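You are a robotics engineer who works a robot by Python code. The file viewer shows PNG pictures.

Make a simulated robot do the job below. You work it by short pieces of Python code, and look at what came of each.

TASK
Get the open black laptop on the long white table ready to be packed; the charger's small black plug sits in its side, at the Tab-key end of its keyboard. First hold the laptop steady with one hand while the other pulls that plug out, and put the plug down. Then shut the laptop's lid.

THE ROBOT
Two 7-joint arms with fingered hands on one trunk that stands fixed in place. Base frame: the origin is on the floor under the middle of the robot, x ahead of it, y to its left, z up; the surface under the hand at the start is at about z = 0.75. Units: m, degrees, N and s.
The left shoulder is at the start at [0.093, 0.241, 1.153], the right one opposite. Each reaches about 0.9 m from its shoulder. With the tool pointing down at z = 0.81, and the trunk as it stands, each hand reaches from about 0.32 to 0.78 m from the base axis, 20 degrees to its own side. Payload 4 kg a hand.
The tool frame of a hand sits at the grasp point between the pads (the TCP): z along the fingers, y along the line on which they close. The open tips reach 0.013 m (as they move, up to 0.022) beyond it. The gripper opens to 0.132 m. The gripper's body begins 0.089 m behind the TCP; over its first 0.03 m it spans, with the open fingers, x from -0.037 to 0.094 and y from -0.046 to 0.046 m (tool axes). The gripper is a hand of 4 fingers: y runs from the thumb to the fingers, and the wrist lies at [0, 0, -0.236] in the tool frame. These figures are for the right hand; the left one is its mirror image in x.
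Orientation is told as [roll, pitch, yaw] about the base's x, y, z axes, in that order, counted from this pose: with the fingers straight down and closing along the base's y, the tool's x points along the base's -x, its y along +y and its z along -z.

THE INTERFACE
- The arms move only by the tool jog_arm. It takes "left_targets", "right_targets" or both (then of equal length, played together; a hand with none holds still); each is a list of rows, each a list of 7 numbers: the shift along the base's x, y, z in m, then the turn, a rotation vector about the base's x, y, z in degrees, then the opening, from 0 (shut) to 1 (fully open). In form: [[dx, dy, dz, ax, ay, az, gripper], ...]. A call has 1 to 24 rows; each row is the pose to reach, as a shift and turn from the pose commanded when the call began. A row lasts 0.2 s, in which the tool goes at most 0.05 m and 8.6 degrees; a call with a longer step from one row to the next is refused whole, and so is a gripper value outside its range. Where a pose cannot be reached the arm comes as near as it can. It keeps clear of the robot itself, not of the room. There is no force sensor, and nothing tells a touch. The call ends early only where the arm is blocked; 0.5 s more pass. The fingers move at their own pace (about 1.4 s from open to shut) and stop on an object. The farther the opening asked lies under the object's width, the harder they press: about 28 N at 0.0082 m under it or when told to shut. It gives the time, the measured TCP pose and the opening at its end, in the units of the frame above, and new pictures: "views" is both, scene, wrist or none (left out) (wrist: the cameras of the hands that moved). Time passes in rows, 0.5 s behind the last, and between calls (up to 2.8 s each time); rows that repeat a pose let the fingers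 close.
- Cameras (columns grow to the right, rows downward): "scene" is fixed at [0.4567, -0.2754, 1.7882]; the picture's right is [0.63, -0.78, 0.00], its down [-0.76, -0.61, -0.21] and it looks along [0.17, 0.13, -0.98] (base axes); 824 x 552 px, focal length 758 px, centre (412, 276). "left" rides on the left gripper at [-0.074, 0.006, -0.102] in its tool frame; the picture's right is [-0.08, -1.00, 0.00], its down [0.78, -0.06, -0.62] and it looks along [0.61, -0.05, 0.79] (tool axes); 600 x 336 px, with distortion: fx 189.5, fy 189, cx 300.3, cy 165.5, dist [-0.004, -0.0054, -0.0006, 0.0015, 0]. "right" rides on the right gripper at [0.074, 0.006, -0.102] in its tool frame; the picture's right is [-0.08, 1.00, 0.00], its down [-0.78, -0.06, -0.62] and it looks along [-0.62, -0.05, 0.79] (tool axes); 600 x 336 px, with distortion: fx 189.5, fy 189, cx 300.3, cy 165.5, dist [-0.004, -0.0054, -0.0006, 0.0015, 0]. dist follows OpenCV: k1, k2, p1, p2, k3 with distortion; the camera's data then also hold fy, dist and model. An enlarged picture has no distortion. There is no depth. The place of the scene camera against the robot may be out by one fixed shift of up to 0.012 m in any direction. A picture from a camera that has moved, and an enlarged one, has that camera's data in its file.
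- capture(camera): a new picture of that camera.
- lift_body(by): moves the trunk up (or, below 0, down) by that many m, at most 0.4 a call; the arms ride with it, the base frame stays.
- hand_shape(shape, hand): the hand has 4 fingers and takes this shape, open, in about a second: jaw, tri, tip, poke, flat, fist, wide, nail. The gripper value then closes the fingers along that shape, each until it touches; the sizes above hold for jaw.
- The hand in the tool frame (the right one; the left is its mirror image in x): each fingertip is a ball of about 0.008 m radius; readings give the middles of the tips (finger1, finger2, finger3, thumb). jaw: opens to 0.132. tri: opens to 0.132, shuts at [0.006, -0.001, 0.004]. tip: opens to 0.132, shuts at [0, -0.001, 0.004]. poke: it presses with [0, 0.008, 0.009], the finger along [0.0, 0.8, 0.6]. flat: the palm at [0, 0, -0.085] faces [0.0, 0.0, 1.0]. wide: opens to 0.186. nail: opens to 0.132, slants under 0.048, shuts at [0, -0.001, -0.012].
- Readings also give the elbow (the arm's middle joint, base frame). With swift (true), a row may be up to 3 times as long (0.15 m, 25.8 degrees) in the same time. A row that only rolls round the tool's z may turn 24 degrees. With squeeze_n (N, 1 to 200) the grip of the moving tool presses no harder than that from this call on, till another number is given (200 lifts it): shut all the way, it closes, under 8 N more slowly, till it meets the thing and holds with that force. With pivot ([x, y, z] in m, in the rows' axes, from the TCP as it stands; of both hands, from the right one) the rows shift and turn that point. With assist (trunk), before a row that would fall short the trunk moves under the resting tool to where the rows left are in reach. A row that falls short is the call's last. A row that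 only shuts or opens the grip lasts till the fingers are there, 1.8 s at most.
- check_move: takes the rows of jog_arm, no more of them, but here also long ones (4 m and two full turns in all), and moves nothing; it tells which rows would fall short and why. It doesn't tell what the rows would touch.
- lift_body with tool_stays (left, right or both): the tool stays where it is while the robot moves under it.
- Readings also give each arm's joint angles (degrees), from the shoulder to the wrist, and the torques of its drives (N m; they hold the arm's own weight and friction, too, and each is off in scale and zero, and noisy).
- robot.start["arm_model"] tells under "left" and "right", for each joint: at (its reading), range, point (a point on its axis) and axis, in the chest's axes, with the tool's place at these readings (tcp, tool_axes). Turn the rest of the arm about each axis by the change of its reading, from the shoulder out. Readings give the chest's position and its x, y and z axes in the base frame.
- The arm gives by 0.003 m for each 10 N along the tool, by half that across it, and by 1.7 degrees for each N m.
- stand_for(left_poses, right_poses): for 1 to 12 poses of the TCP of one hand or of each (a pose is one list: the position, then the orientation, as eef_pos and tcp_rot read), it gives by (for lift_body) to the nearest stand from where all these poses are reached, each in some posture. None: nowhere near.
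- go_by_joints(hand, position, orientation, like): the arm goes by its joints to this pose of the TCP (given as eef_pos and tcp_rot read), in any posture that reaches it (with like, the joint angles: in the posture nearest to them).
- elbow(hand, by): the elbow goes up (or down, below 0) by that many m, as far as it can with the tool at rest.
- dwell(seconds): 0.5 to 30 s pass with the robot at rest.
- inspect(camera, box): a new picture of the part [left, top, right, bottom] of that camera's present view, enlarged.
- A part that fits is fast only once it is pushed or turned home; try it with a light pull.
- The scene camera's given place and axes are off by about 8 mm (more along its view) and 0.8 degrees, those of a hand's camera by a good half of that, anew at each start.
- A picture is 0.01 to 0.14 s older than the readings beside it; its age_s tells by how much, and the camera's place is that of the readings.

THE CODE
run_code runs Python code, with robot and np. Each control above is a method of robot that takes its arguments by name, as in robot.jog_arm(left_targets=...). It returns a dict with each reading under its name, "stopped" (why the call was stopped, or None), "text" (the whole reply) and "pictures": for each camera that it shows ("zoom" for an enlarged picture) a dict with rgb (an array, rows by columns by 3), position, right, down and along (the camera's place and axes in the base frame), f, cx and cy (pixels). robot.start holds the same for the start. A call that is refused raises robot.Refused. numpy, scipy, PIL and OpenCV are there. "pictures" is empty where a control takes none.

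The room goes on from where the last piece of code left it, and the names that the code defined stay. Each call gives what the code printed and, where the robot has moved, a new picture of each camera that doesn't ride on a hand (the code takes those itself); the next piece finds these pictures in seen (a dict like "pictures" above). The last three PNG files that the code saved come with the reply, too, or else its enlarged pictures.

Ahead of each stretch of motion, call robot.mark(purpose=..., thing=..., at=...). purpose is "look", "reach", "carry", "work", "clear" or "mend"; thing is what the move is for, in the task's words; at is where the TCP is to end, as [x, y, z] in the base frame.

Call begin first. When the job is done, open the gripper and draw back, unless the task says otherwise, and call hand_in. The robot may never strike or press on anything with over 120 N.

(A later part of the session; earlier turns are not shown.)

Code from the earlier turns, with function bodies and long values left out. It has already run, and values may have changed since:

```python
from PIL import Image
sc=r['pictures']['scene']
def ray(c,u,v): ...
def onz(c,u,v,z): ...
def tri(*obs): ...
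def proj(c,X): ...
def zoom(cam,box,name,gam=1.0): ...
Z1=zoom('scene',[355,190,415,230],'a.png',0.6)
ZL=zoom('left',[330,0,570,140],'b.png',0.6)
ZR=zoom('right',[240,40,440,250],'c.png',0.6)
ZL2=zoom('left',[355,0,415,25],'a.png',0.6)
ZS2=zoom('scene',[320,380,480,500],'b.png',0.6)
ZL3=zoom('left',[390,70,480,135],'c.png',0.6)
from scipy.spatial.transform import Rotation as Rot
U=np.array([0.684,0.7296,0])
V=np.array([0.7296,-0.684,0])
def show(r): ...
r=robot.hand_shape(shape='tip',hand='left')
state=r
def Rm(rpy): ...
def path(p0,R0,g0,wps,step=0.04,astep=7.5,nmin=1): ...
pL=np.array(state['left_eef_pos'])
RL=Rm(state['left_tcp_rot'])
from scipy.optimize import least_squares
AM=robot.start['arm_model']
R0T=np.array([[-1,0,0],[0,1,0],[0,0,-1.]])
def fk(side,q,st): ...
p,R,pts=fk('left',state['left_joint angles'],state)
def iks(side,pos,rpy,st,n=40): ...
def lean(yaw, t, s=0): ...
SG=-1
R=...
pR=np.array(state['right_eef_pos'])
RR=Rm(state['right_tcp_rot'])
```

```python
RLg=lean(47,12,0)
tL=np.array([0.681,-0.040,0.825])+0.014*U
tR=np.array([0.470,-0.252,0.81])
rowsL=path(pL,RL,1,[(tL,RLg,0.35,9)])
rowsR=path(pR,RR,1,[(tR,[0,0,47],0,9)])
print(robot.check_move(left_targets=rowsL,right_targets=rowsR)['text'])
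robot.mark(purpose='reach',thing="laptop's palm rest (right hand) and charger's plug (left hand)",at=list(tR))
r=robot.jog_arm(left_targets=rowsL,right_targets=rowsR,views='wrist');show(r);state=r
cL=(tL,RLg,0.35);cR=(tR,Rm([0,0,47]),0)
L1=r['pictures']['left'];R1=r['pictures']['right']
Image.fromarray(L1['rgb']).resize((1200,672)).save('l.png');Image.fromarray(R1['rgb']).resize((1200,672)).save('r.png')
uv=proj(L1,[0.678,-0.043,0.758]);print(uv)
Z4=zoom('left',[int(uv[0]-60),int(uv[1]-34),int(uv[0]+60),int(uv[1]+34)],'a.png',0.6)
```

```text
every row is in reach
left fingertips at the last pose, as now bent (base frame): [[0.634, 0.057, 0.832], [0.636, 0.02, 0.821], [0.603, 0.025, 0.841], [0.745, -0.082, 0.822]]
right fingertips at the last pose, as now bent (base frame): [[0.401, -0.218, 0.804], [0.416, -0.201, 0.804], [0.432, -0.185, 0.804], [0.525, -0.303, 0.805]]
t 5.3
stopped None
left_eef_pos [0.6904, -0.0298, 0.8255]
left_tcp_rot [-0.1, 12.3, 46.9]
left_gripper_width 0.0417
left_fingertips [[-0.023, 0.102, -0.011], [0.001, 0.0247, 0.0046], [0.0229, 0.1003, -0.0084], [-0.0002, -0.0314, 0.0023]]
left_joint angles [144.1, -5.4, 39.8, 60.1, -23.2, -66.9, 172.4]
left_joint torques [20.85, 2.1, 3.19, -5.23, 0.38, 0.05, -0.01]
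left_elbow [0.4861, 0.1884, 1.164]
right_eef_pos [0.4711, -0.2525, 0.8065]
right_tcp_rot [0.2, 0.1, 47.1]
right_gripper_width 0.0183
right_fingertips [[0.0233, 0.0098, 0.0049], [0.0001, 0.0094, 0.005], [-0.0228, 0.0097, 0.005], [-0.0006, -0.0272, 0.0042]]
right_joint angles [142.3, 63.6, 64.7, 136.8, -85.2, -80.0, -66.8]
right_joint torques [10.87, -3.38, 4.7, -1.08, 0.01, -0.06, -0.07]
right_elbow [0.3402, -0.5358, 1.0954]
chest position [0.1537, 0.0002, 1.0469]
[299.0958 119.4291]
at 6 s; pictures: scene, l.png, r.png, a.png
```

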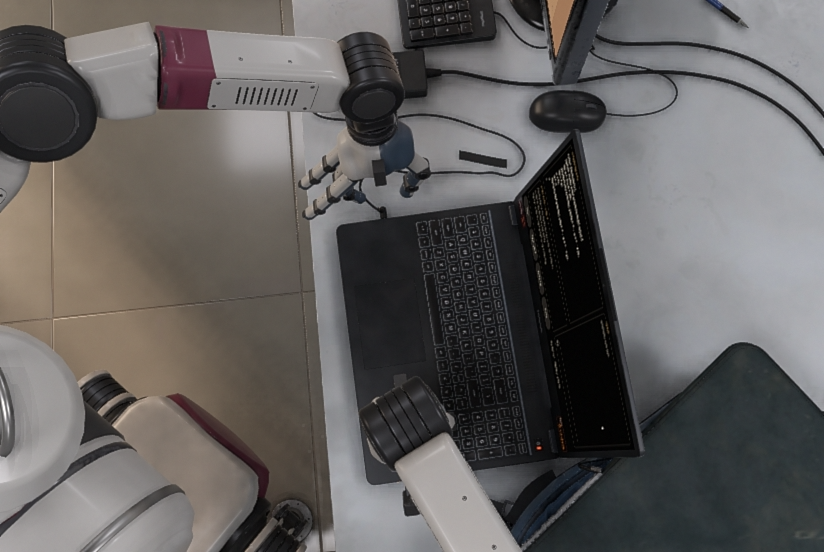

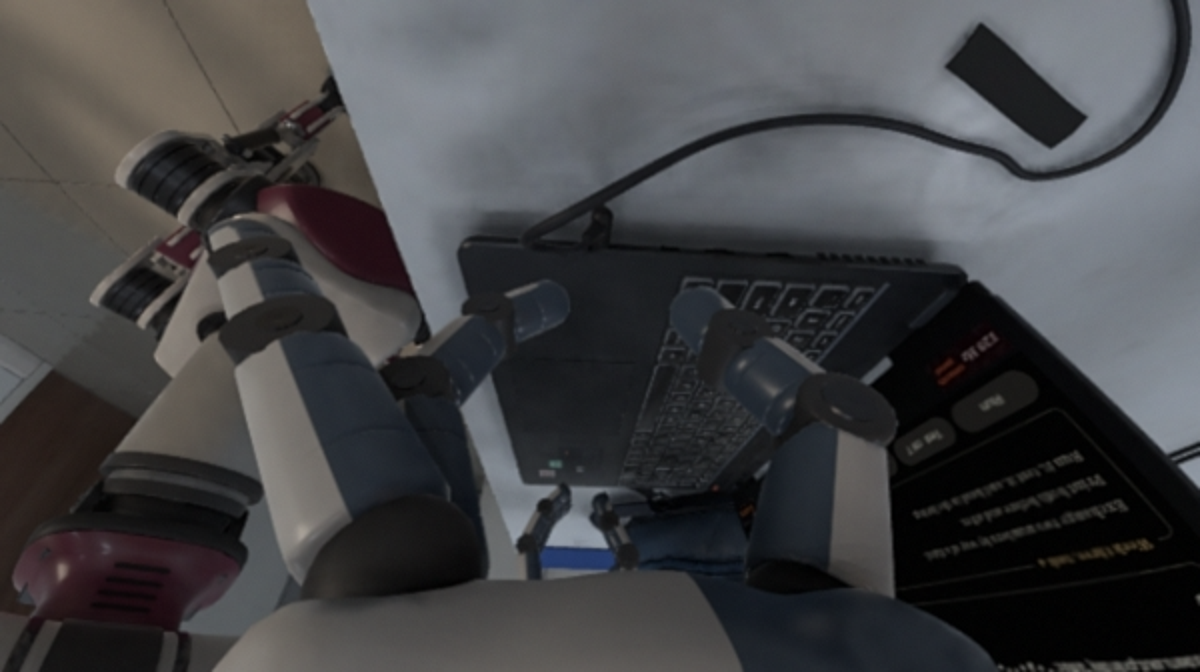

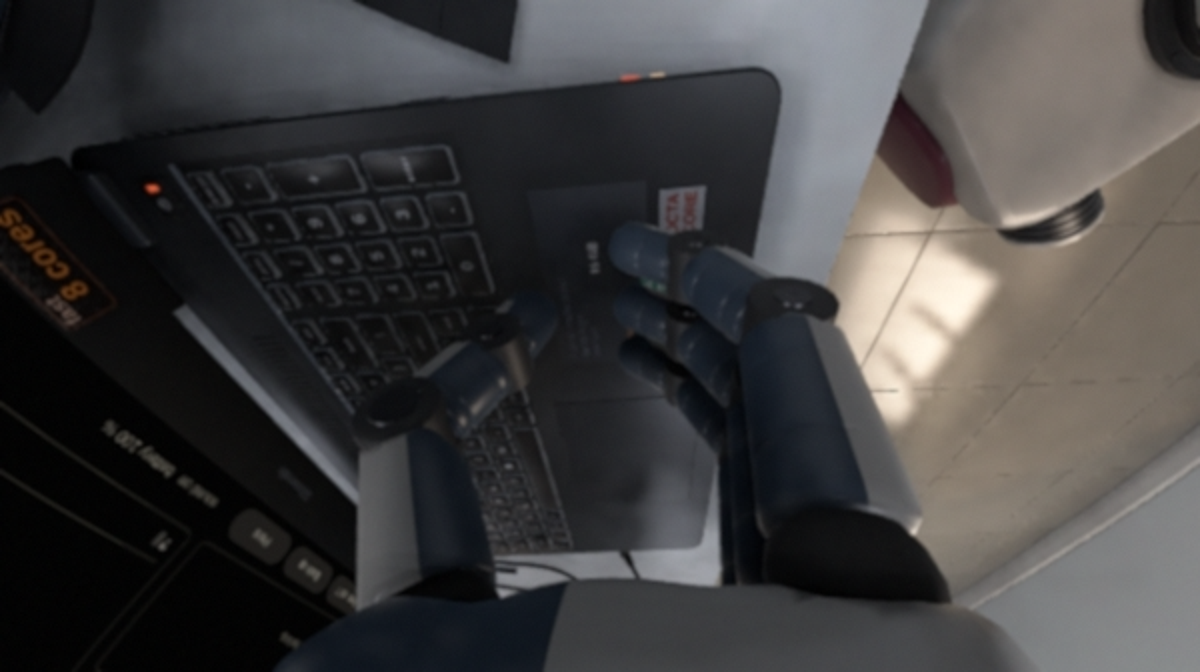

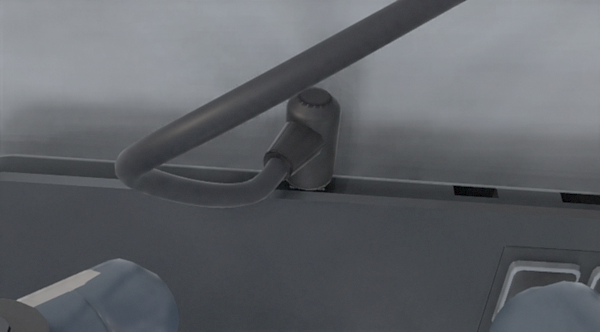

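```python
S5=zoom('scene',[335,165,425,225],'a.png',0.55)
Z5=zoom('left',[220,40,420,170],'b.png',0.55)
Z6=zoom('left',[270,98,330,132],'c.png',0.55)
st=robot.capture(camera='left');print(st['text'])
def tips(st,side):
    R=Rm(st[side+'_tcp_rot']).as_matrix()@R0T
    return [np.array(st[side+'_eef_pos'])+R@np.array(t) for t in st[side+'_fingertips']]
s_=st if 'left_fingertips' in st else state
for t in tips(s_,'left'): print(t,proj(S5,t),proj(Z5,t))
for z in (S5,Z5,Z6): print({k:v for k,v in z.items() if k!='rgb'})
```

```text
taken
[0.6328 0.058  0.8312] [-317.8602  102.1087] [-229.1894  210.1954]
[ 0.671  -0.0144  0.8212] [237.5068 227.7799] [164.0827 288.4943]
[0.6031 0.0237 0.8384] [-279.2008  381.4563] [-123.4776  364.7212]
[ 0.7131 -0.0515  0.8233] [615.7415 161.6257] [371.8737 303.278 ]
{'position': array([ 0.4567, -0.2754,  1.7882]), 'right': array([ 0.6284, -0.7779,  0.    ]), 'down': array([-0.7598, -0.6137, -0.2146]), 'along': array([ 0.1669,  0.1348, -0.9767]), 'f': 6942.7, 'cx': 705.0, 'cy': 1017.6, 'age_s': 0.019}
{'position': array([0.749 , 0.0438, 0.9099]), 'right': array([ 0.7809, -0.6244, -0.0152]), 'down': array([-0.3893, -0.5057,  0.7699]), 'along': array([-0.4883, -0.5953, -0.6381]), 'f': 480.1, 'cx': 250.3, 'cy': 320.2, 'age_s': 0.044}
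{'position': array([0.749 , 0.0438, 0.9099]), 'right': array([ 0.7809, -0.6244, -0.0152]), 'down': array([-0.3893, -0.5057,  0.7699]), 'along': array([-0.4883, -0.5953, -0.6381]), 'f': 1838.5, 'cx': 303.6, 'cy': 657.3, 'age_s': 0.044}
at 6 s; pictures: a.png, b.png, c.png
```

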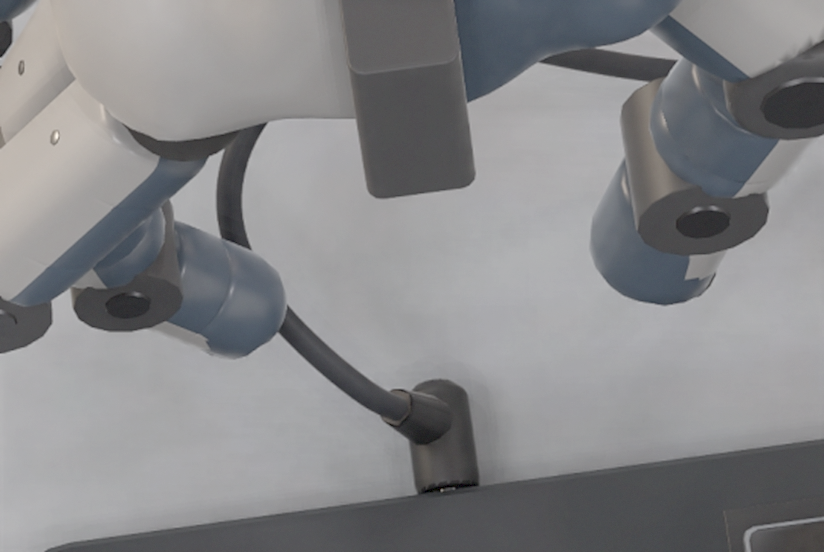

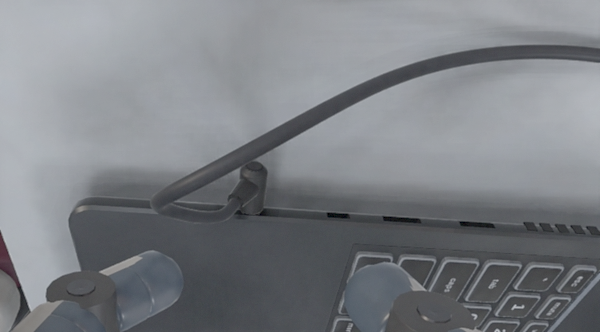

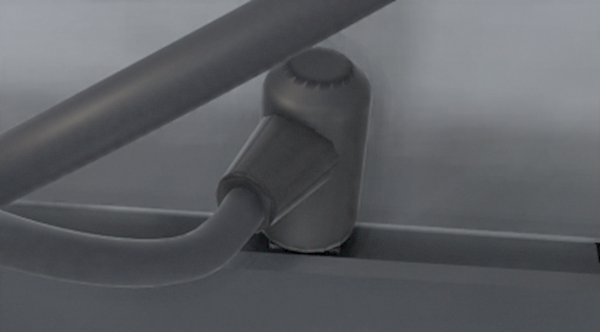

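```python
txt=robot.check_move(left_targets=[[0,0,0,0,0,0,0.35]],right_targets=[[0,0,0,0,0,0,0]])['text'];print(txt)
Sth=dict(sc);Sth.update(f=5979.8,cx=2004.9,cy=1466.7)
R2=zoom('right',[240,70,380,150],'a.png',0.6)
R3=zoom('right',[50,60,190,140],'b.png',0.6)
Z7=zoom('left',[255,210,375,270],'c.png',0.6)
```

```text
every row is in reach
left fingertips at the last pose, as now bent (base frame): [[0.634, 0.057, 0.832], [0.668, -0.01, 0.821], [0.604, 0.023, 0.84], [0.713, -0.052, 0.822]]
right fingertips at the last pose, as now bent (base frame): [[0.452, -0.266, 0.804], [0.468, -0.249, 0.804], [0.483, -0.232, 0.804], [0.485, -0.266, 0.805]]
at 6 s; pictures: scene, a.png, b.png, c.png
```

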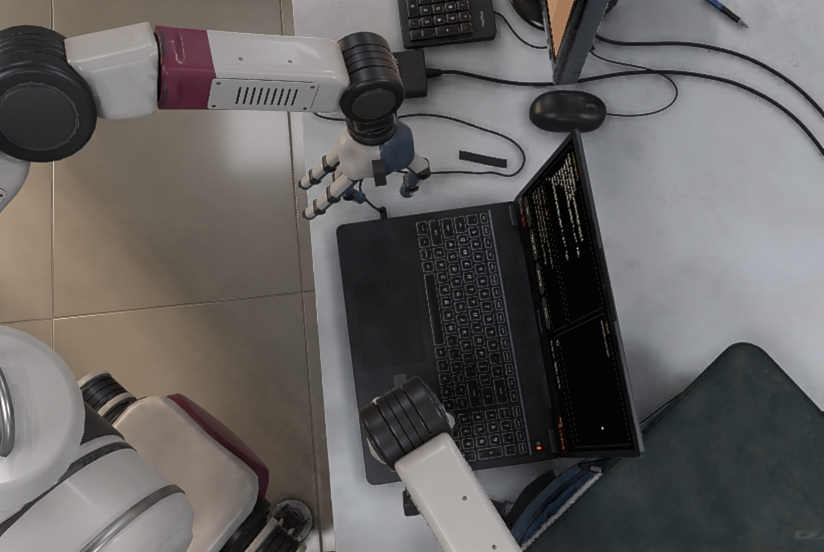

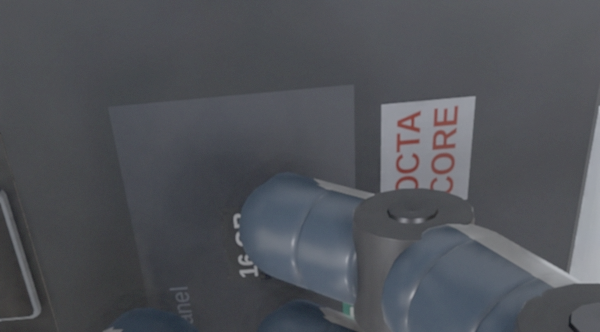

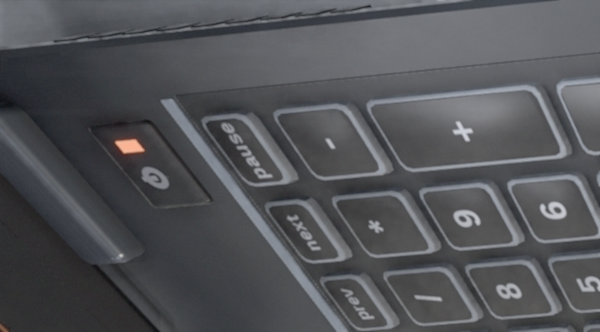

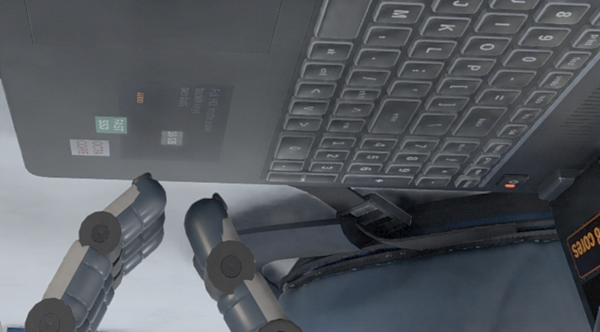

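```python
Sx=dict(sc)
Sr=dict(sc);Sr.update(f=758.3*8.24,cx=0,cy=0)
def toolR(st,side): return Rm(st[side+'_tcp_rot']).as_matrix()@R0T
TL0=toolR(robot.start,'left');TR0=toolR(robot.start,'right');TL1=toolR(state,'left');TR1=toolR(state,'right')
I3=np.eye(3)
# (cam, group, toolR)
cams={'sc':(sc,0,I3),'S5':(S5,0,I3),'ZS2':(ZS2,0,I3),'Sth':(Sth,0,I3),'Z1':(Z1,0,I3),
 'ZL':(ZL,1,TL0),'ZL3':(ZL3,1,TL0),'ZL2':(ZL2,1,TL0),'Z4':(Z4,1,TL1),'Z5':(Z5,1,TL1),'Z6':(Z6,1,TL1),'Z7':(Z7,1,TL1),
 'ZR':(ZR,2,TR0),'R2':(R2,2,TR1),'R3':(R3,2,TR1)}
obs={'green':[('ZS2',372,203,1),('ZL3',238,188,1),('ZR',325,74,1),('Z7',111,125,1)],
'pink':[('ZS2',351.5,310,1),('ZL3',238,236,1),('ZR',317,58,1),('Z7',90,148,1)],
'16':[('ZS2',467,236,1),('ZL3',295,174,1),('Z7',172,138,1)],
'pinkc':[('ZS2',326.5,349,1),('R2',476,97,1),('ZL3',231,257,1.5)],
'pinkd':[('ZS2',385,341,1),('R2',381,104,1),('ZL3',259,236,1.5)],
'stk':[('ZS2',559,331,1.5),('R2',109,107,1.5)],
'led':[('sc',539,447,.7),('ZL',411,183,1),('ZR',232,136,1),('R3',129,147,1),('Z7',511,186,1)],
'kbc':[('S5',723,511,1.5),('Z4',503,247,1.5)],
'cap':[('S5',439,386,4),('Z6',320,66,2)],
'rim':[('S5',447,485,3),('Z6',305,250,3),('ZL2',276,19,5)],
'sr':[('S5',399,407,3),('Z6',243,200,3)],
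'f2':[('S5',238,302,5),('Z5',150,283,4)],
'th':[('S5',650,243,5),('Z5',378,297,4)],
'th0':[('Sth',392,328,12)]}
known={'f2':([0.668,-0.010,0.821],0.001),'th':([0.713,-0.052,0.822],0.001),'th0':([0.557,0.119-0.076,1.173],0.001)}
def adj(c,T,d):
    R=Rot.from_rotvec(T@d[3:]).as_matrix();o=dict(c)
    o['position']=c['position']+T@d[:3]
    for k in('right','down','along'):o[k]=R@c[k]
    return o
names=list(obs)
X0=[np.array(known[n][0]) if n in known else tri(*[(cams[c][0],u,v) for c,u,v,s in obs[n]])[0] for n in names]
def res(x):
    D=x[:18].reshape(3,6);P=x[18:].reshape(-1,3);o=[]
    o+=list(D[0,:3]/0.008)+list(D[0,3:]/0.012)
    for g in(1,2):o+=list(D[g,:3]/0.003)+list(D[g,3:]/0.007)
    for n,X in zip(names,P):
        for c,u,v,s in obs[n]:
            cam,g,T=cams[c];dist=np.linalg.norm(X-cam['position'])
            s2=np.hypot(s,(0.0005/dist+0.002)*cam['f'] if g else 0)
            o+=list((proj(adj(cam,T,D[g]),X)-[u,v])/s2)
        if n in known:o+=list((X-known[n][0])/known[n][1])
    return np.array(o)
s=least_squares(res,np.r_[np.zeros(18),np.ravel(X0)],x_scale=0.005)
D=s.x[:18].reshape(3,6);P=dict(zip(names,s.x[18:].reshape(-1,3)));print(D,s.cost,np.abs(s.fun).max())
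sd=np.sqrt(np.diag(np.linalg.inv(s.jac.T@s.jac)))[18:].reshape(-1,3)
for n,e in zip(names,sd):print(n,P[n],e)
scA=adj(sc,I3,D[0]);S5A=adj(S5,I3,D[0])
```

```text
[[ 0.0061  0.0089  0.0064  0.0013  0.0018 -0.0001]
 [-0.0008  0.0015 -0.002   0.0009 -0.001   0.0041]
 [ 0.0007 -0.0008 -0.0004 -0.0022 -0.0015  0.0033]] 5.4878916279650145 1.114700495894723
green [ 0.4623 -0.2287  0.7669] [0.0013 0.0014 0.002 ]
pink [ 0.4352 -0.2432  0.7664] [0.0014 0.0015 0.002 ]
16 [ 0.4723 -0.2559  0.7668] [0.0013 0.0014 0.002 ]
pinkc [ 0.4222 -0.2445  0.7659] [0.0014 0.0015 0.0027]
pinkd [ 0.4346 -0.2561  0.7647] [0.0014 0.0015 0.0027]
stk [ 0.4681 -0.2932  0.7673] [0.0015 0.0015 0.0034]
led [ 0.5617 -0.3988  0.7678] [0.0017 0.0018 0.002 ]
kbc [ 0.7    -0.0756  0.7689] [0.0009 0.0009 0.0015]
cap [ 0.6892 -0.0276  0.7634] [0.0009 0.0009 0.0018]
rim [ 0.6768 -0.0398  0.7676] [0.0009 0.0009 0.0016]
sr [ 0.6802 -0.0278  0.7755] [0.0009 0.0009 0.0016]
f2 [ 0.668  -0.0098  0.821 ] [0.0008 0.0008 0.0009]
th [ 0.7131 -0.0517  0.8219] [0.0008 0.0008 0.0009]
th0 [0.5568 0.0424 1.1727] [0.0009 0.0009 0.001 ]
at 6 s; pictures: none, as the robot has not moved
```

```python
Z5A=adj(Z5,TL1,D[1]);Z4A=adj(Z4,TL1,D[1]);Z6A=adj(Z6,TL1,D[1]);Z1A=adj(Z1,I3,D[0])
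zd=0.768
a=onz(S5A,80,542,zd);b=onz(S5A,824,438,zd);print('left edge',a,b,np.degrees(np.arctan2(*(b-a)[1::-1])))
a2=onz(Z5A,100,207,zd);b2=onz(Z5A,600,234,zd);print('left edge L',a2,b2,np.degrees(np.arctan2(*(b2-a2)[1::-1])))
V=(b-a)/np.linalg.norm(b-a);U=np.array([-V[1],V[0],0]);print(U,V)
O=P['rim'].copy();O[2]=0.763
def uvz(X): d=np.array(X)-O;return np.array([d@U,d@V,X[2]])
print('edge',uvz(a),uvz(b),uvz(a2),uvz(b2),'cap',uvz(P['cap']),'sr',uvz(P['sr']))
def dens(p,n=30):
    p=np.array(p,float);return np.vstack([np.linspace(p[i],p[i+1],n) for i in range(len(p)-1)])
cl=dens([(274,165),(262,188),(235,195),(190,192),(150,181),(128,168),(140,155),(200,122),(300,72),(440,0)])
for u,v in [(385,402),(360,385),(340,368),(300,328),(262,275),(235,230),(228,190),(250,130)]:
    rr=[tri((S5A,u,v),(Z4A,*q)) for q in cl];e=np.array([x[1][0] for x in rr])
    idx=[i for i in range(1,len(e)-1) if e[i]<=e[i-1] and e[i]<e[i+1] and e[i]<0.002]
    print((u,v),[(uvz(rr[i][0]),e[i]) for i in idx])
for n,(u,v) in dict(FL=(336,225),FR=(368,486),hingeL=(514,201),hingeR=(557,457)).items():print(n,onz(scA,u,v,zd),uvz(onz(scA,u,v,zd)))
for n,uv_s,uv_l in [('velc1',(459,158.5),(947/2,66/2)),('velc2',(507,167.5),(1053/2,147/2))]:
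    X,e=tri((scA,*uv_s),(adj(L1,TL1,D[1]),*uv_l));print(n,X,e,uvz(X))
```

```text
left edge [ 0.6343 -0.0017  0.768 ] [ 0.719  -0.0803  0.768 ] -42.82396921970176
left edge L [ 0.6359 -0.0033  0.768 ] [ 0.7758 -0.1297  0.768 ] -42.097929113883886
[0.6797 0.7334 0.    ] [ 0.7334 -0.6797  0.    ]
edge [-0.001  -0.0571  0.768 ] [-0.001   0.0585  0.768 ] [-0.0011 -0.0548  0.768 ] [0.0013 0.1337 0.768 ] cap [0.0174 0.0008 0.7634] sr [ 0.011  -0.0057  0.7755]
(385, 402) [(array([ 0.0104, -0.0077,  0.7808]), np.float64(0.0)), (array([ 0.0102, -0.0078,  0.7813]), np.float64(0.0001)), (array([ 0.0102, -0.0079,  0.7816]), np.float64(0.0002)), (array([ 0.0101, -0.0083,  0.7819]), np.float64(0.0006)), (array([ 0.01  , -0.0087,  0.7822]), np.float64(0.001)), (array([ 0.0099, -0.0091,  0.7825]), np.float64(0.0014)), (array([ 0.0098, -0.0094,  0.7828]), np.float64(0.0018)), (array([ 0.0168, -0.0078,  0.7606]), np.float64(0.0))]
(360, 385) [(array([ 0.0121, -0.011 ,  0.7856]), np.float64(0.0)), (array([ 0.012 , -0.0112,  0.7858]), np.float64(0.0002)), (array([ 0.012 , -0.0115,  0.786 ]), np.float64(0.0005)), (array([ 0.0119, -0.0117,  0.7861]), np.float64(0.0007)), (array([ 0.0182, -0.0112,  0.7665]), np.float64(0.0001))]
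(340, 368) [(array([ 0.0141, -0.0136,  0.7889]), np.float64(0.0)), (array([ 0.0197, -0.0139,  0.7718]), np.float64(0.0001))]
(300, 328) [(array([ 0.0192, -0.0187,  0.7952]), np.float64(0.0)), (array([ 0.0192, -0.0188,  0.7952]), np.float64(0.0001)), (array([ 0.0233, -0.0188,  0.7827]), np.float64(0.0001)), (array([ 0.0234, -0.0186,  0.7825]), np.float64(0.0002))]
(262, 275) [(array([ 0.026 , -0.0231,  0.8021]), np.float64(0.0)), (array([ 0.0261, -0.0235,  0.802 ]), np.float64(0.0004)), (array([ 0.0261, -0.0236,  0.8019]), np.float64(0.0005)), (array([ 0.0262, -0.0238,  0.8017]), np.float64(0.0007)), (array([ 0.0263, -0.0239,  0.8016]), np.float64(0.0008)), (array([ 0.0263, -0.0241,  0.8015]), np.float64(0.0009)), (array([ 0.0264, -0.0242,  0.8014]), np.float64(0.0011)), (array([ 0.0265, -0.0243,  0.8013]), np.float64(0.0012)), (array([ 0.0265, -0.0245,  0.8012]), np.float64(0.0013)), (array([ 0.0266, -0.0246,  0.801 ]), np.float64(0.0015)), (array([ 0.0266, -0.0247,  0.801 ]), np.float64(0.0016)), (array([ 0.0267, -0.0249,  0.8009]), np.float64(0.0017)), (array([ 0.0268, -0.025 ,  0.8007]), np.float64(0.0019)), (array([ 0.0281, -0.0233,  0.7959]), np.float64(0.0))]
(235, 230) [(array([ 0.0319, -0.026 ,  0.8068]), np.float64(0.0)), (array([ 0.032 , -0.0259,  0.8065]), np.float64(0.0001)), (array([ 0.0321, -0.0259,  0.8062]), np.float64(0.0002)), (array([ 0.0322, -0.0258,  0.8059]), np.float64(0.0003)), (array([ 0.0323, -0.0257,  0.8056]), np.float64(0.0004)), (array([ 0.0324, -0.0256,  0.8053]), np.float64(0.0005)), (array([ 0.0325, -0.0255,  0.805 ]), np.float64(0.0006)), (array([ 0.0326, -0.0254,  0.8047]), np.float64(0.0007)), (array([ 0.0326, -0.0254,  0.8046]), np.float64(0.0008))]
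(228, 190) [(array([ 0.0362, -0.0255,  0.8124]), np.float64(0.0006)), (array([ 0.0363, -0.0255,  0.8121]), np.float64(0.0007)), (array([ 0.0364, -0.0254,  0.8118]), np.float64(0.0008)), (array([ 0.0365, -0.0253,  0.8115]), np.float64(0.0009)), (array([ 0.0366, -0.0252,  0.8112]), np.float64(0.001)), (array([ 0.0367, -0.0251,  0.8109]), np.float64(0.0011)), (array([ 0.0368, -0.025 ,  0.8106]), np.float64(0.0012)), (array([ 0.0368, -0.0249,  0.8103]), np.float64(0.0013))]
(250, 130) [(array([ 0.0419, -0.0216,  0.8215]), np.float64(0.0)), (array([ 0.0419, -0.0217,  0.8214]), np.float64(0.0001)), (array([ 0.042 , -0.0218,  0.8213]), np.float64(0.0002)), (array([ 0.042 , -0.0219,  0.8212]), np.float64(0.0003)), (array([ 0.0421, -0.022 ,  0.8211]), np.float64(0.0004)), (array([ 0.0421, -0.0221,  0.821 ]), np.float64(0.0005)), (array([ 0.0422, -0.0221,  0.821 ]), np.float64(0.0006)), (array([ 0.0423, -0.0223,  0.8208]), np.float64(0.0007)), (array([ 0.0423, -0.0224,  0.8208]), np.float64(0.0008)), (array([ 0.043 , -0.0216,  0.8184]), np.float64(0.0))]
FL [0.6264 0.0059 0.768 ] [-0.0009 -0.068   0.768 ]
FR [ 0.3817 -0.2553  0.768 ] [-0.3587 -0.07    0.768 ]
hingeL [ 0.8116 -0.1676  0.768 ] [-0.0021  0.1858  0.768 ]
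hingeR [ 0.5664 -0.4253  0.768 ] [-0.3578  0.1811  0.768 ]
velc1 [ 0.8181 -0.0645  0.7516] [0.0004, 0.0004] [0.0779 0.1204 0.7516]
velc2 [ 0.8513 -0.1272  0.7503] [0.0006, 0.0006] [0.0544 0.1874 0.7503]
at 6 s; pictures: none, as the robot has not moved
```

```python
def go(L=None,R=None,views='wrist',**kw):
    global cL,cR,state
    a={}
    if L: a['left_targets']=path(cL[0],cL[1],cL[2],L)
    if R: a['right_targets']=path(cR[0],cR[1],cR[2],R)
    if L and R:
        n=max(len(v) for v in a.values())
        for k in a: a[k]+= [a[k][-1]]*(n-len(a[k]))
    t=robot.check_move(**a)['text']
    if 'every row is in reach' not in t: print(t);raise Exception('reach')
    r=robot.jog_arm(**a,views=views,**kw);state=r
    f=lambda w:(np.array(w[0],float),w[1] if isinstance(w[1],Rot) else Rm(w[1]),w[2])
    if L:cL=f(L[-1])
    if R:cR=f(R[-1])
    show(r);return r
def W(u,v,z): p=O+u*U+v*V;p[2]=z;return p
RLg=lean(47.2,12,0);TLg=RLg.as_matrix()@R0T
off=TLg@np.array([0,-0.001,0.004])
G=W(0.009,0.0003,0.7625)-off;print(G,uvz(cL[0]),uvz(G))
robot.mark(purpose='reach',thing="laptop (held steady on its palm rest) and charger's plug",at=list(G))
r=go(L=[(G+[0,0,0.05]+0.001*U,RLg,0.36,1),(G+[0,0,0.016],RLg,0.36,3)],
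     R=[([0.470,-0.252,0.784],[0,0,47],0,2),([0.470,-0.252,0.776],[0,0,47],0,2)])
L2=r['pictures']['left']
Image.fromarray(L2['rgb']).resize((1200,672)).save('l.png')
Z8=zoom('left',[240,115,370,190],'a.png',0.55)
S8=zoom('scene',[335,175,425,235],'b.png',0.55)
```

```text
[ 0.683  -0.0321  0.7664] [0.0167 0.0033 0.825 ] [ 0.0098 -0.0007  0.7664]
t 7.6
stopped None
left_eef_pos [0.6831, -0.0314, 0.783]
left_tcp_rot [-0.2, 12.4, 47.1]
left_gripper_width 0.0475
left_fingertips [[-0.0228, 0.1007, -0.0104], [-0.0002, 0.0321, 0.0048], [0.023, 0.1021, -0.0118], [0.0003, -0.0334, 0.0037]]
left_joint angles [142.8, -7.6, 34.5, 62.8, -19.0, -60.6, 170.4]
left_joint torques [20.31, 2.99, 3.35, -5.07, 0.27, -0.03, 0.06]
left_elbow [0.4904, 0.1801, 1.1522]
right_eef_pos [0.4703, -0.2521, 0.7815]
right_tcp_rot [-0.1, -0.2, 47.1]
right_gripper_width 0.0001
right_fingertips [[0.023, -0.0099, -0.0028], [-0.0004, 0.0059, 0.0041], [-0.0229, -0.0096, -0.0018], [-0.0008, -0.0048, 0.0013]]
right_joint angles [139.5, 63.3, 62.3, 136.7, -90.0, -77.2, -65.9]
right_joint torques [4.59, -3.41, -0.13, 0.5, 0.64, 0.38, -0.1]
right_elbow [0.3436, -0.5358, 1.0888]
chest position [0.1532, 0.0001, 1.0447]
at 8 s; pictures: scene, l.png, a.png, b.png
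```

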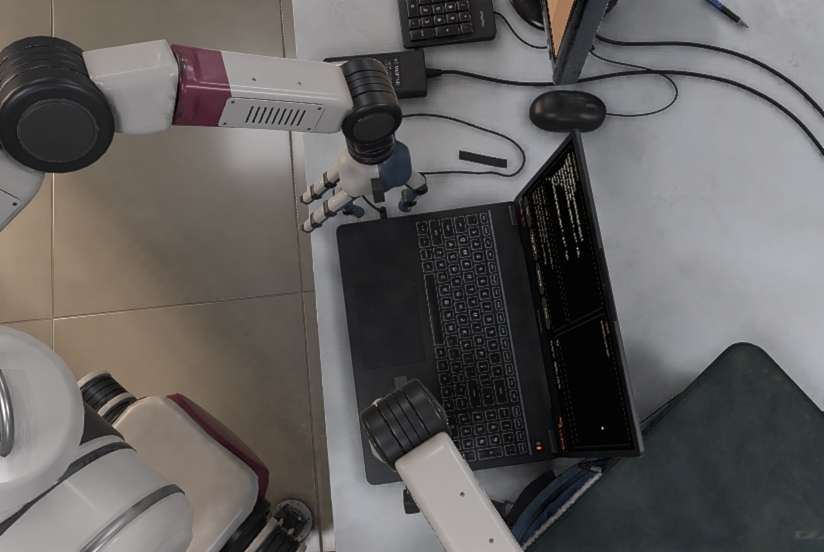

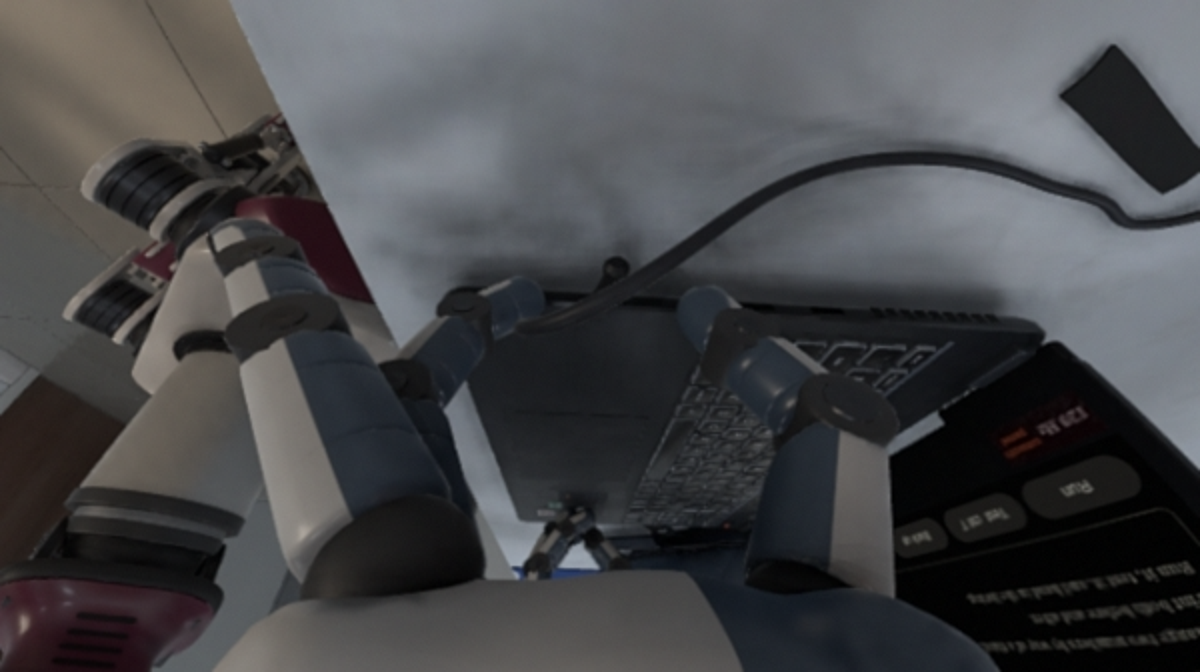

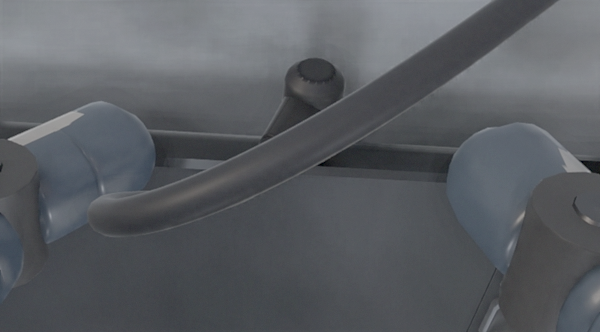

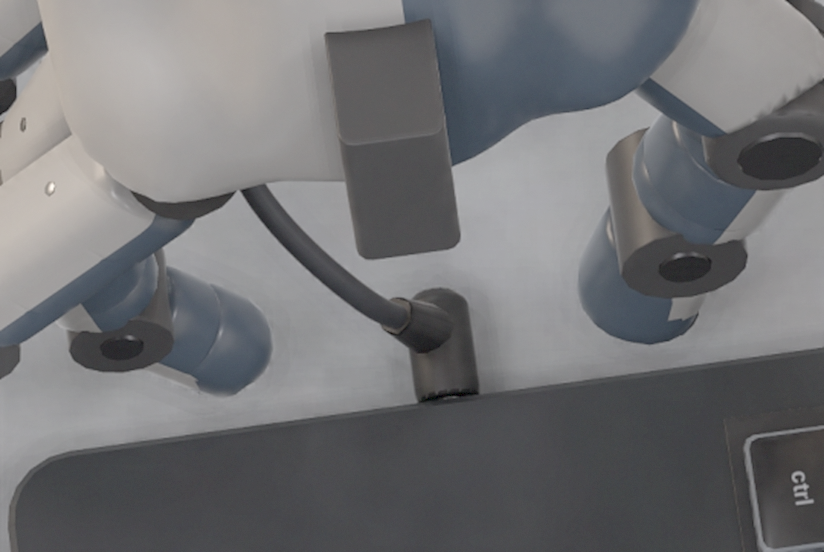

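```python
TL2=toolR(state,'left');Z8A=adj(Z8,TL2,D[1])
X,e=tri((Z8A,316,70),(S5A,439,386));print(uvz(X),e)
G=W(0.0093,0.0012,0.7622)-off
robot.mark(purpose='reach',thing="charger's plug",at=list(G))
r=go(L=[(G,RLg,0.33,2),(G,RLg,0.0,1)],squeeze_n=25)
L3=r['pictures']['left']
Z9=zoom('left',[240,115,370,190],'a.png',0.55)
S9=zoom('scene',[335,175,425,235],'b.png',0.55)
```

```text
[0.0175 0.0015 0.7628] [0.0006, 0.0006]
t 10.7
stopped None
left_eef_pos [0.6848, -0.0327, 0.7672]
left_tcp_rot [-0.2, 12.4, 47.1]
left_gripper_width 0.0057
left_fingertips [[-0.0231, 0.0906, -0.0022], [-0.0004, 0.0099, 0.0051], [0.0227, 0.0907, -0.0037], [0.0, -0.0104, 0.0028]]
left_joint angles [141.2, -8.2, 33.8, 62.1, -19.0, -59.4, 170.2]
left_joint torques [21.68, 2.56, 3.11, -5.54, 0.33, -0.14, 0.07]
left_elbow [0.4941, 0.1751, 1.1464]
right_eef_pos [0.4703, -0.2521, 0.7816]
right_tcp_rot [-0.1, -0.3, 47.1]
right_gripper_width 0.0001
right_fingertips [[0.023, -0.0099, -0.0028], [-0.0004, 0.0059, 0.0041], [-0.0229, -0.0096, -0.0018], [-0.0008, -0.0048, 0.0013]]
right_joint angles [139.5, 63.3, 62.4, 136.8, -90.0, -77.2, -65.8]
right_joint torques [4.63, -3.61, 0.29, 0.19, 0.52, 0.38, -0.09]
right_elbow [0.3436, -0.5358, 1.0888]
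chest position [0.1534, -0.0, 1.0446]
at 11 s; pictures: scene, a.png, b.png
```

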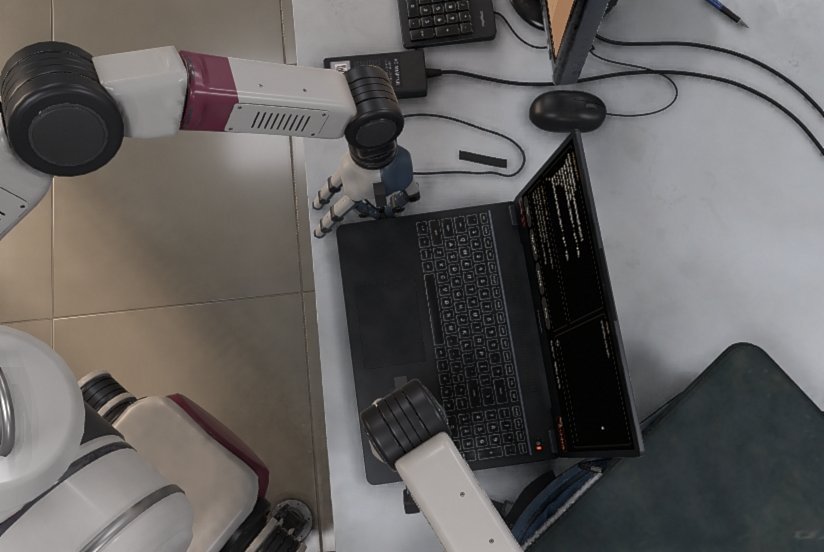

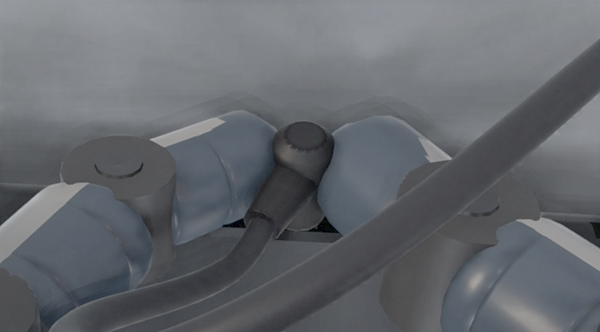

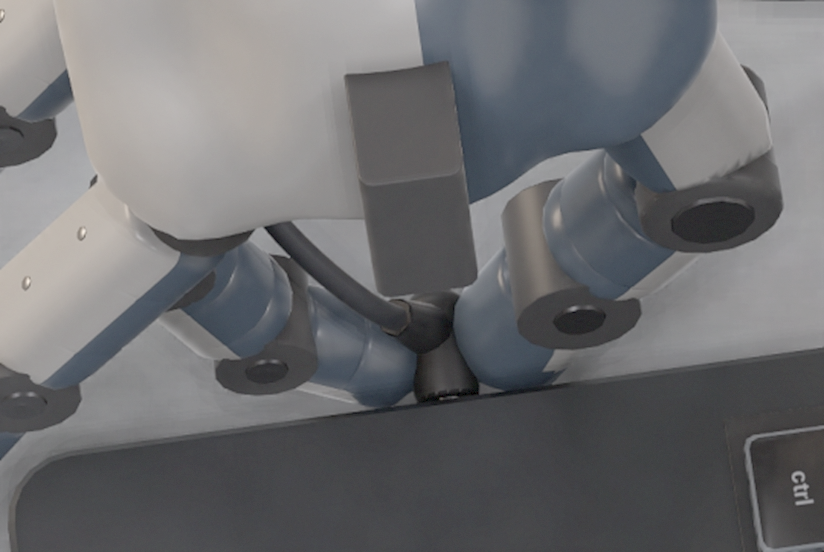

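```python
robot.mark(purpose='work',thing="charger's plug",at=list(G+0.03*U))
r=go(L=[(G+0.012*U,RLg,0,4),(G+0.030*U,RLg,0,3)])
Z10=zoom('left',[240,115,370,190],'a.png',0.55)
S10=zoom('scene',[335,165,425,225],'b.png',0.55)
```

```text
t 13.4
stopped None
left_eef_pos [0.7037, -0.0123, 0.7675]
left_tcp_rot [-0.2, 12.4, 47.1]
left_gripper_width 0.0057
left_fingertips [[-0.0227, 0.0823, 0.0016], [-0.0004, 0.0099, 0.0051], [0.0225, 0.0774, 0.0032], [0.0, -0.0104, 0.0028]]
left_joint angles [139.2, -6.8, 32.8, 57.7, -19.0, -62.2, 166.9]
left_joint torques [21.58, 2.59, 2.7, -4.71, 0.24, 0.06, 0.12]
left_elbow [0.4975, 0.1845, 1.1344]
right_eef_pos [0.4703, -0.2521, 0.7816]
right_tcp_rot [-0.1, -0.3, 47.1]
right_gripper_width 0.0001
right_fingertips [[0.023, -0.0099, -0.0028], [-0.0004, 0.0059, 0.0041], [-0.0229, -0.0096, -0.0018], [-0.0008, -0.0048, 0.0013]]
right_joint angles [139.5, 63.3, 62.3, 136.8, -90.0, -77.2, -65.9]
right_joint torques [4.88, -3.71, 0.11, 0.33, 0.61, 0.35, -0.09]
right_elbow [0.3436, -0.5358, 1.0888]
chest position [0.1533, 0.0001, 1.0447]
at 13 s; pictures: scene, a.png, b.png
```

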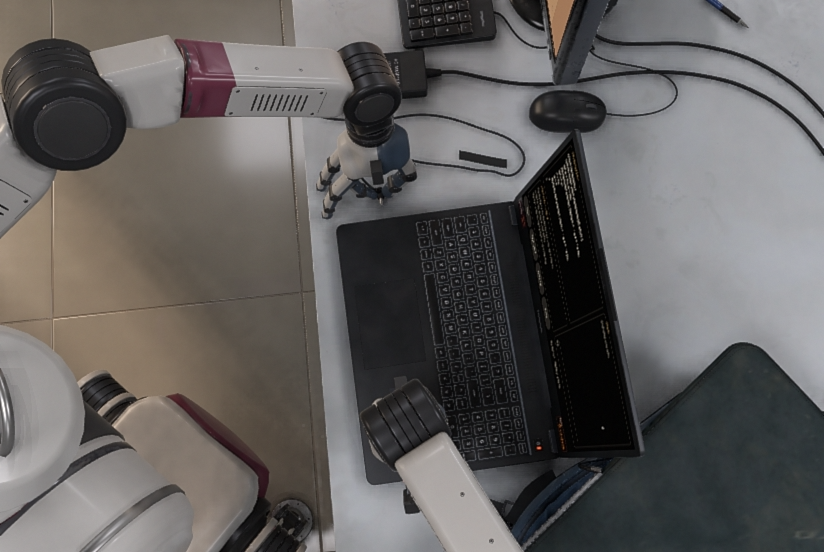

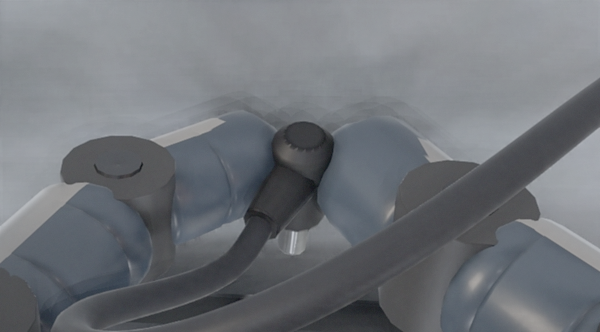

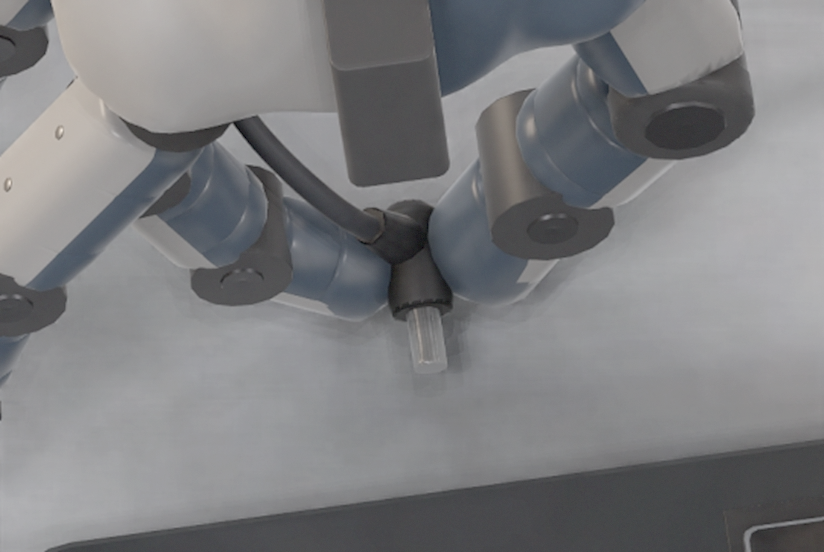

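```python
R2g=lean(47.2,7,0);off2=(R2g.as_matrix()@R0T)@np.array([0,-0.001,0.004])
Gd=W(0.052,0.002,0.7578)-off2
robot.mark(purpose='carry',thing="charger's plug",at=list(Gd))
r=go(L=[(Gd+[0,0,0.003],R2g,0,2),(Gd,R2g,0,2),(Gd,R2g,0.45,1)])
L4=r['pictures']['left']
Image.fromarray(L4['rgb']).resize((1200,672)).save('l.png')
S11=zoom('scene',[300,130,460,240],'b.png',0.55)
```

```text
t 17.1
stopped None
left_eef_pos [0.7139, -0.0027, 0.7643]
left_tcp_rot [0.2, 7.2, 47.0]
left_gripper_width 0.0604
left_fingertips [[-0.0234, 0.1022, -0.0121], [0.0001, 0.0382, 0.0046], [0.0226, 0.1019, -0.0115], [-0.0005, -0.0406, 0.0034]]
left_joint angles [140.2, -8.8, 30.2, 57.8, -20.8, -60.8, 168.6]
left_joint torques [17.1, 1.29, 1.86, -4.12, 0.13, -0.18, 0.09]
left_elbow [0.4942, 0.1743, 1.1369]
right_eef_pos [0.4703, -0.2521, 0.7817]
right_tcp_rot [-0.1, -0.3, 47.1]
right_gripper_width 0.0001
right_fingertips [[0.023, -0.0099, -0.0028], [-0.0004, 0.0059, 0.0041], [-0.0229, -0.0096, -0.0018], [-0.0008, -0.0048, 0.0013]]
right_joint angles [139.5, 63.3, 62.3, 136.7, -90.0, -77.2, -65.9]
right_joint torques [4.89, -3.63, 0.05, 0.7, 0.73, 0.28, -0.1]
right_elbow [0.3436, -0.5358, 1.0888]
chest position [0.1529, -0.0, 1.0448]
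at 17 s; pictures: scene, l.png, b.png
```

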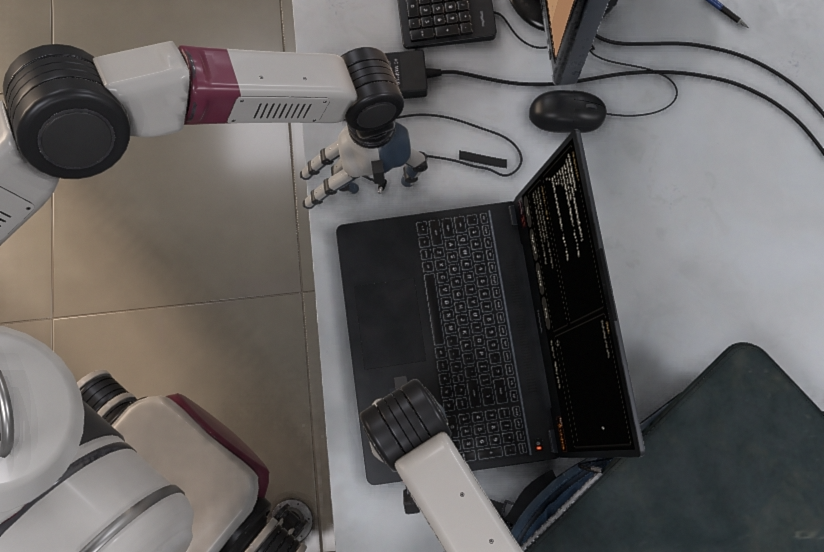

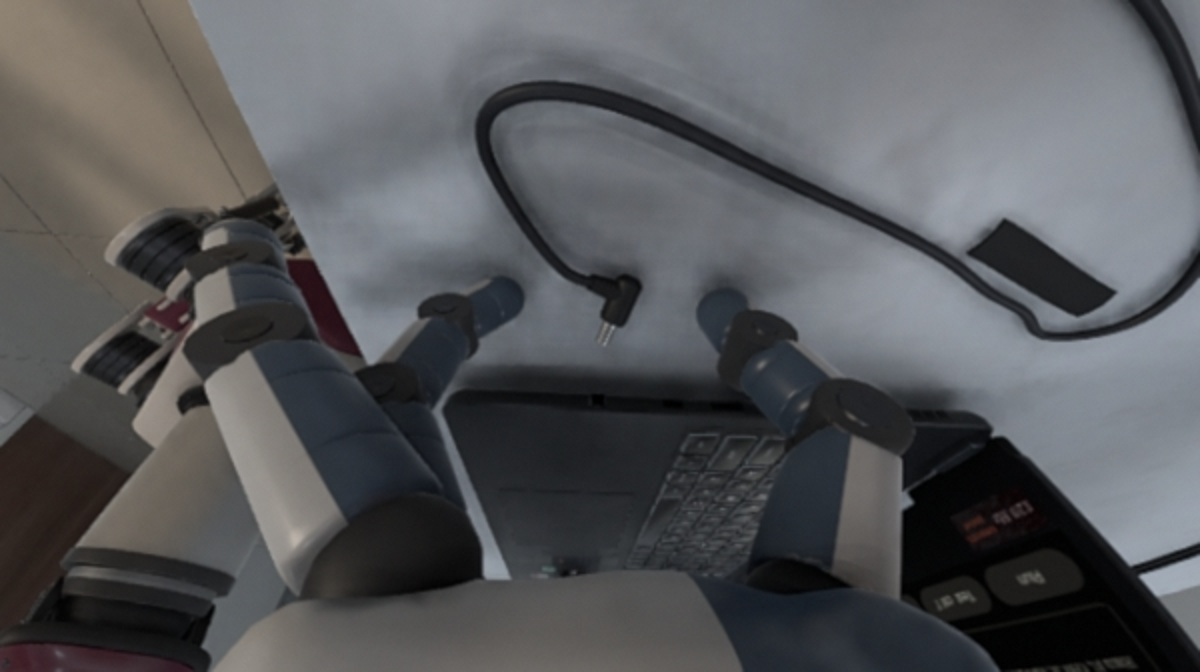

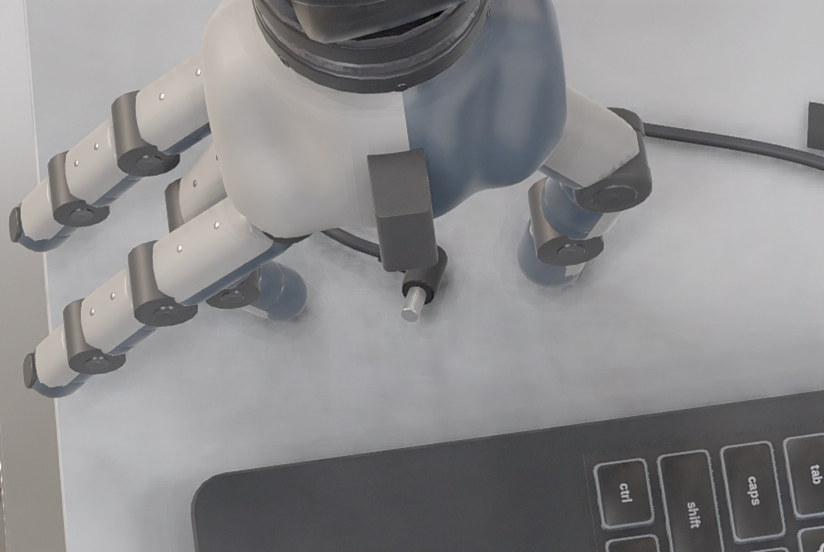

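```python
ZRA=adj(ZR,TR0,D[2])
for a,b in (((644,456),(192,240)),((577,130),(355,320))):
    X,e=tri((scA,*a),(ZRA,*b));print(X,uvz(X),e)
# intersect with the side planes
for (u_,v_),uu in (((577,131),-0.001),((644,456),-0.358)):
    p,d=ray(scA,u_,v_);t=(uu-(p-O)@U)/(d@U);print(uvz(p+t*d))
Sa=zoom('scene',[495,120,615,240],'a.png',0.5)
Sb=zoom('scene',[530,400,660,480],'b.png',0.5)
Zc=zoom('left',[400,180,600,310],'c.png',0.5)
```

```text
[ 0.5991 -0.4548  1.0025] [-0.3572  0.2252  1.0025] [0.0023, 0.0023]
[ 0.8444 -0.1912  0.995 ] [0.0029 0.2259 0.995 ] [0.0031, 0.0031]
[-0.001   0.2274  0.9987]
[-0.358   0.2218  1.0195]
at 17 s; pictures: a.png, b.png, c.png
```

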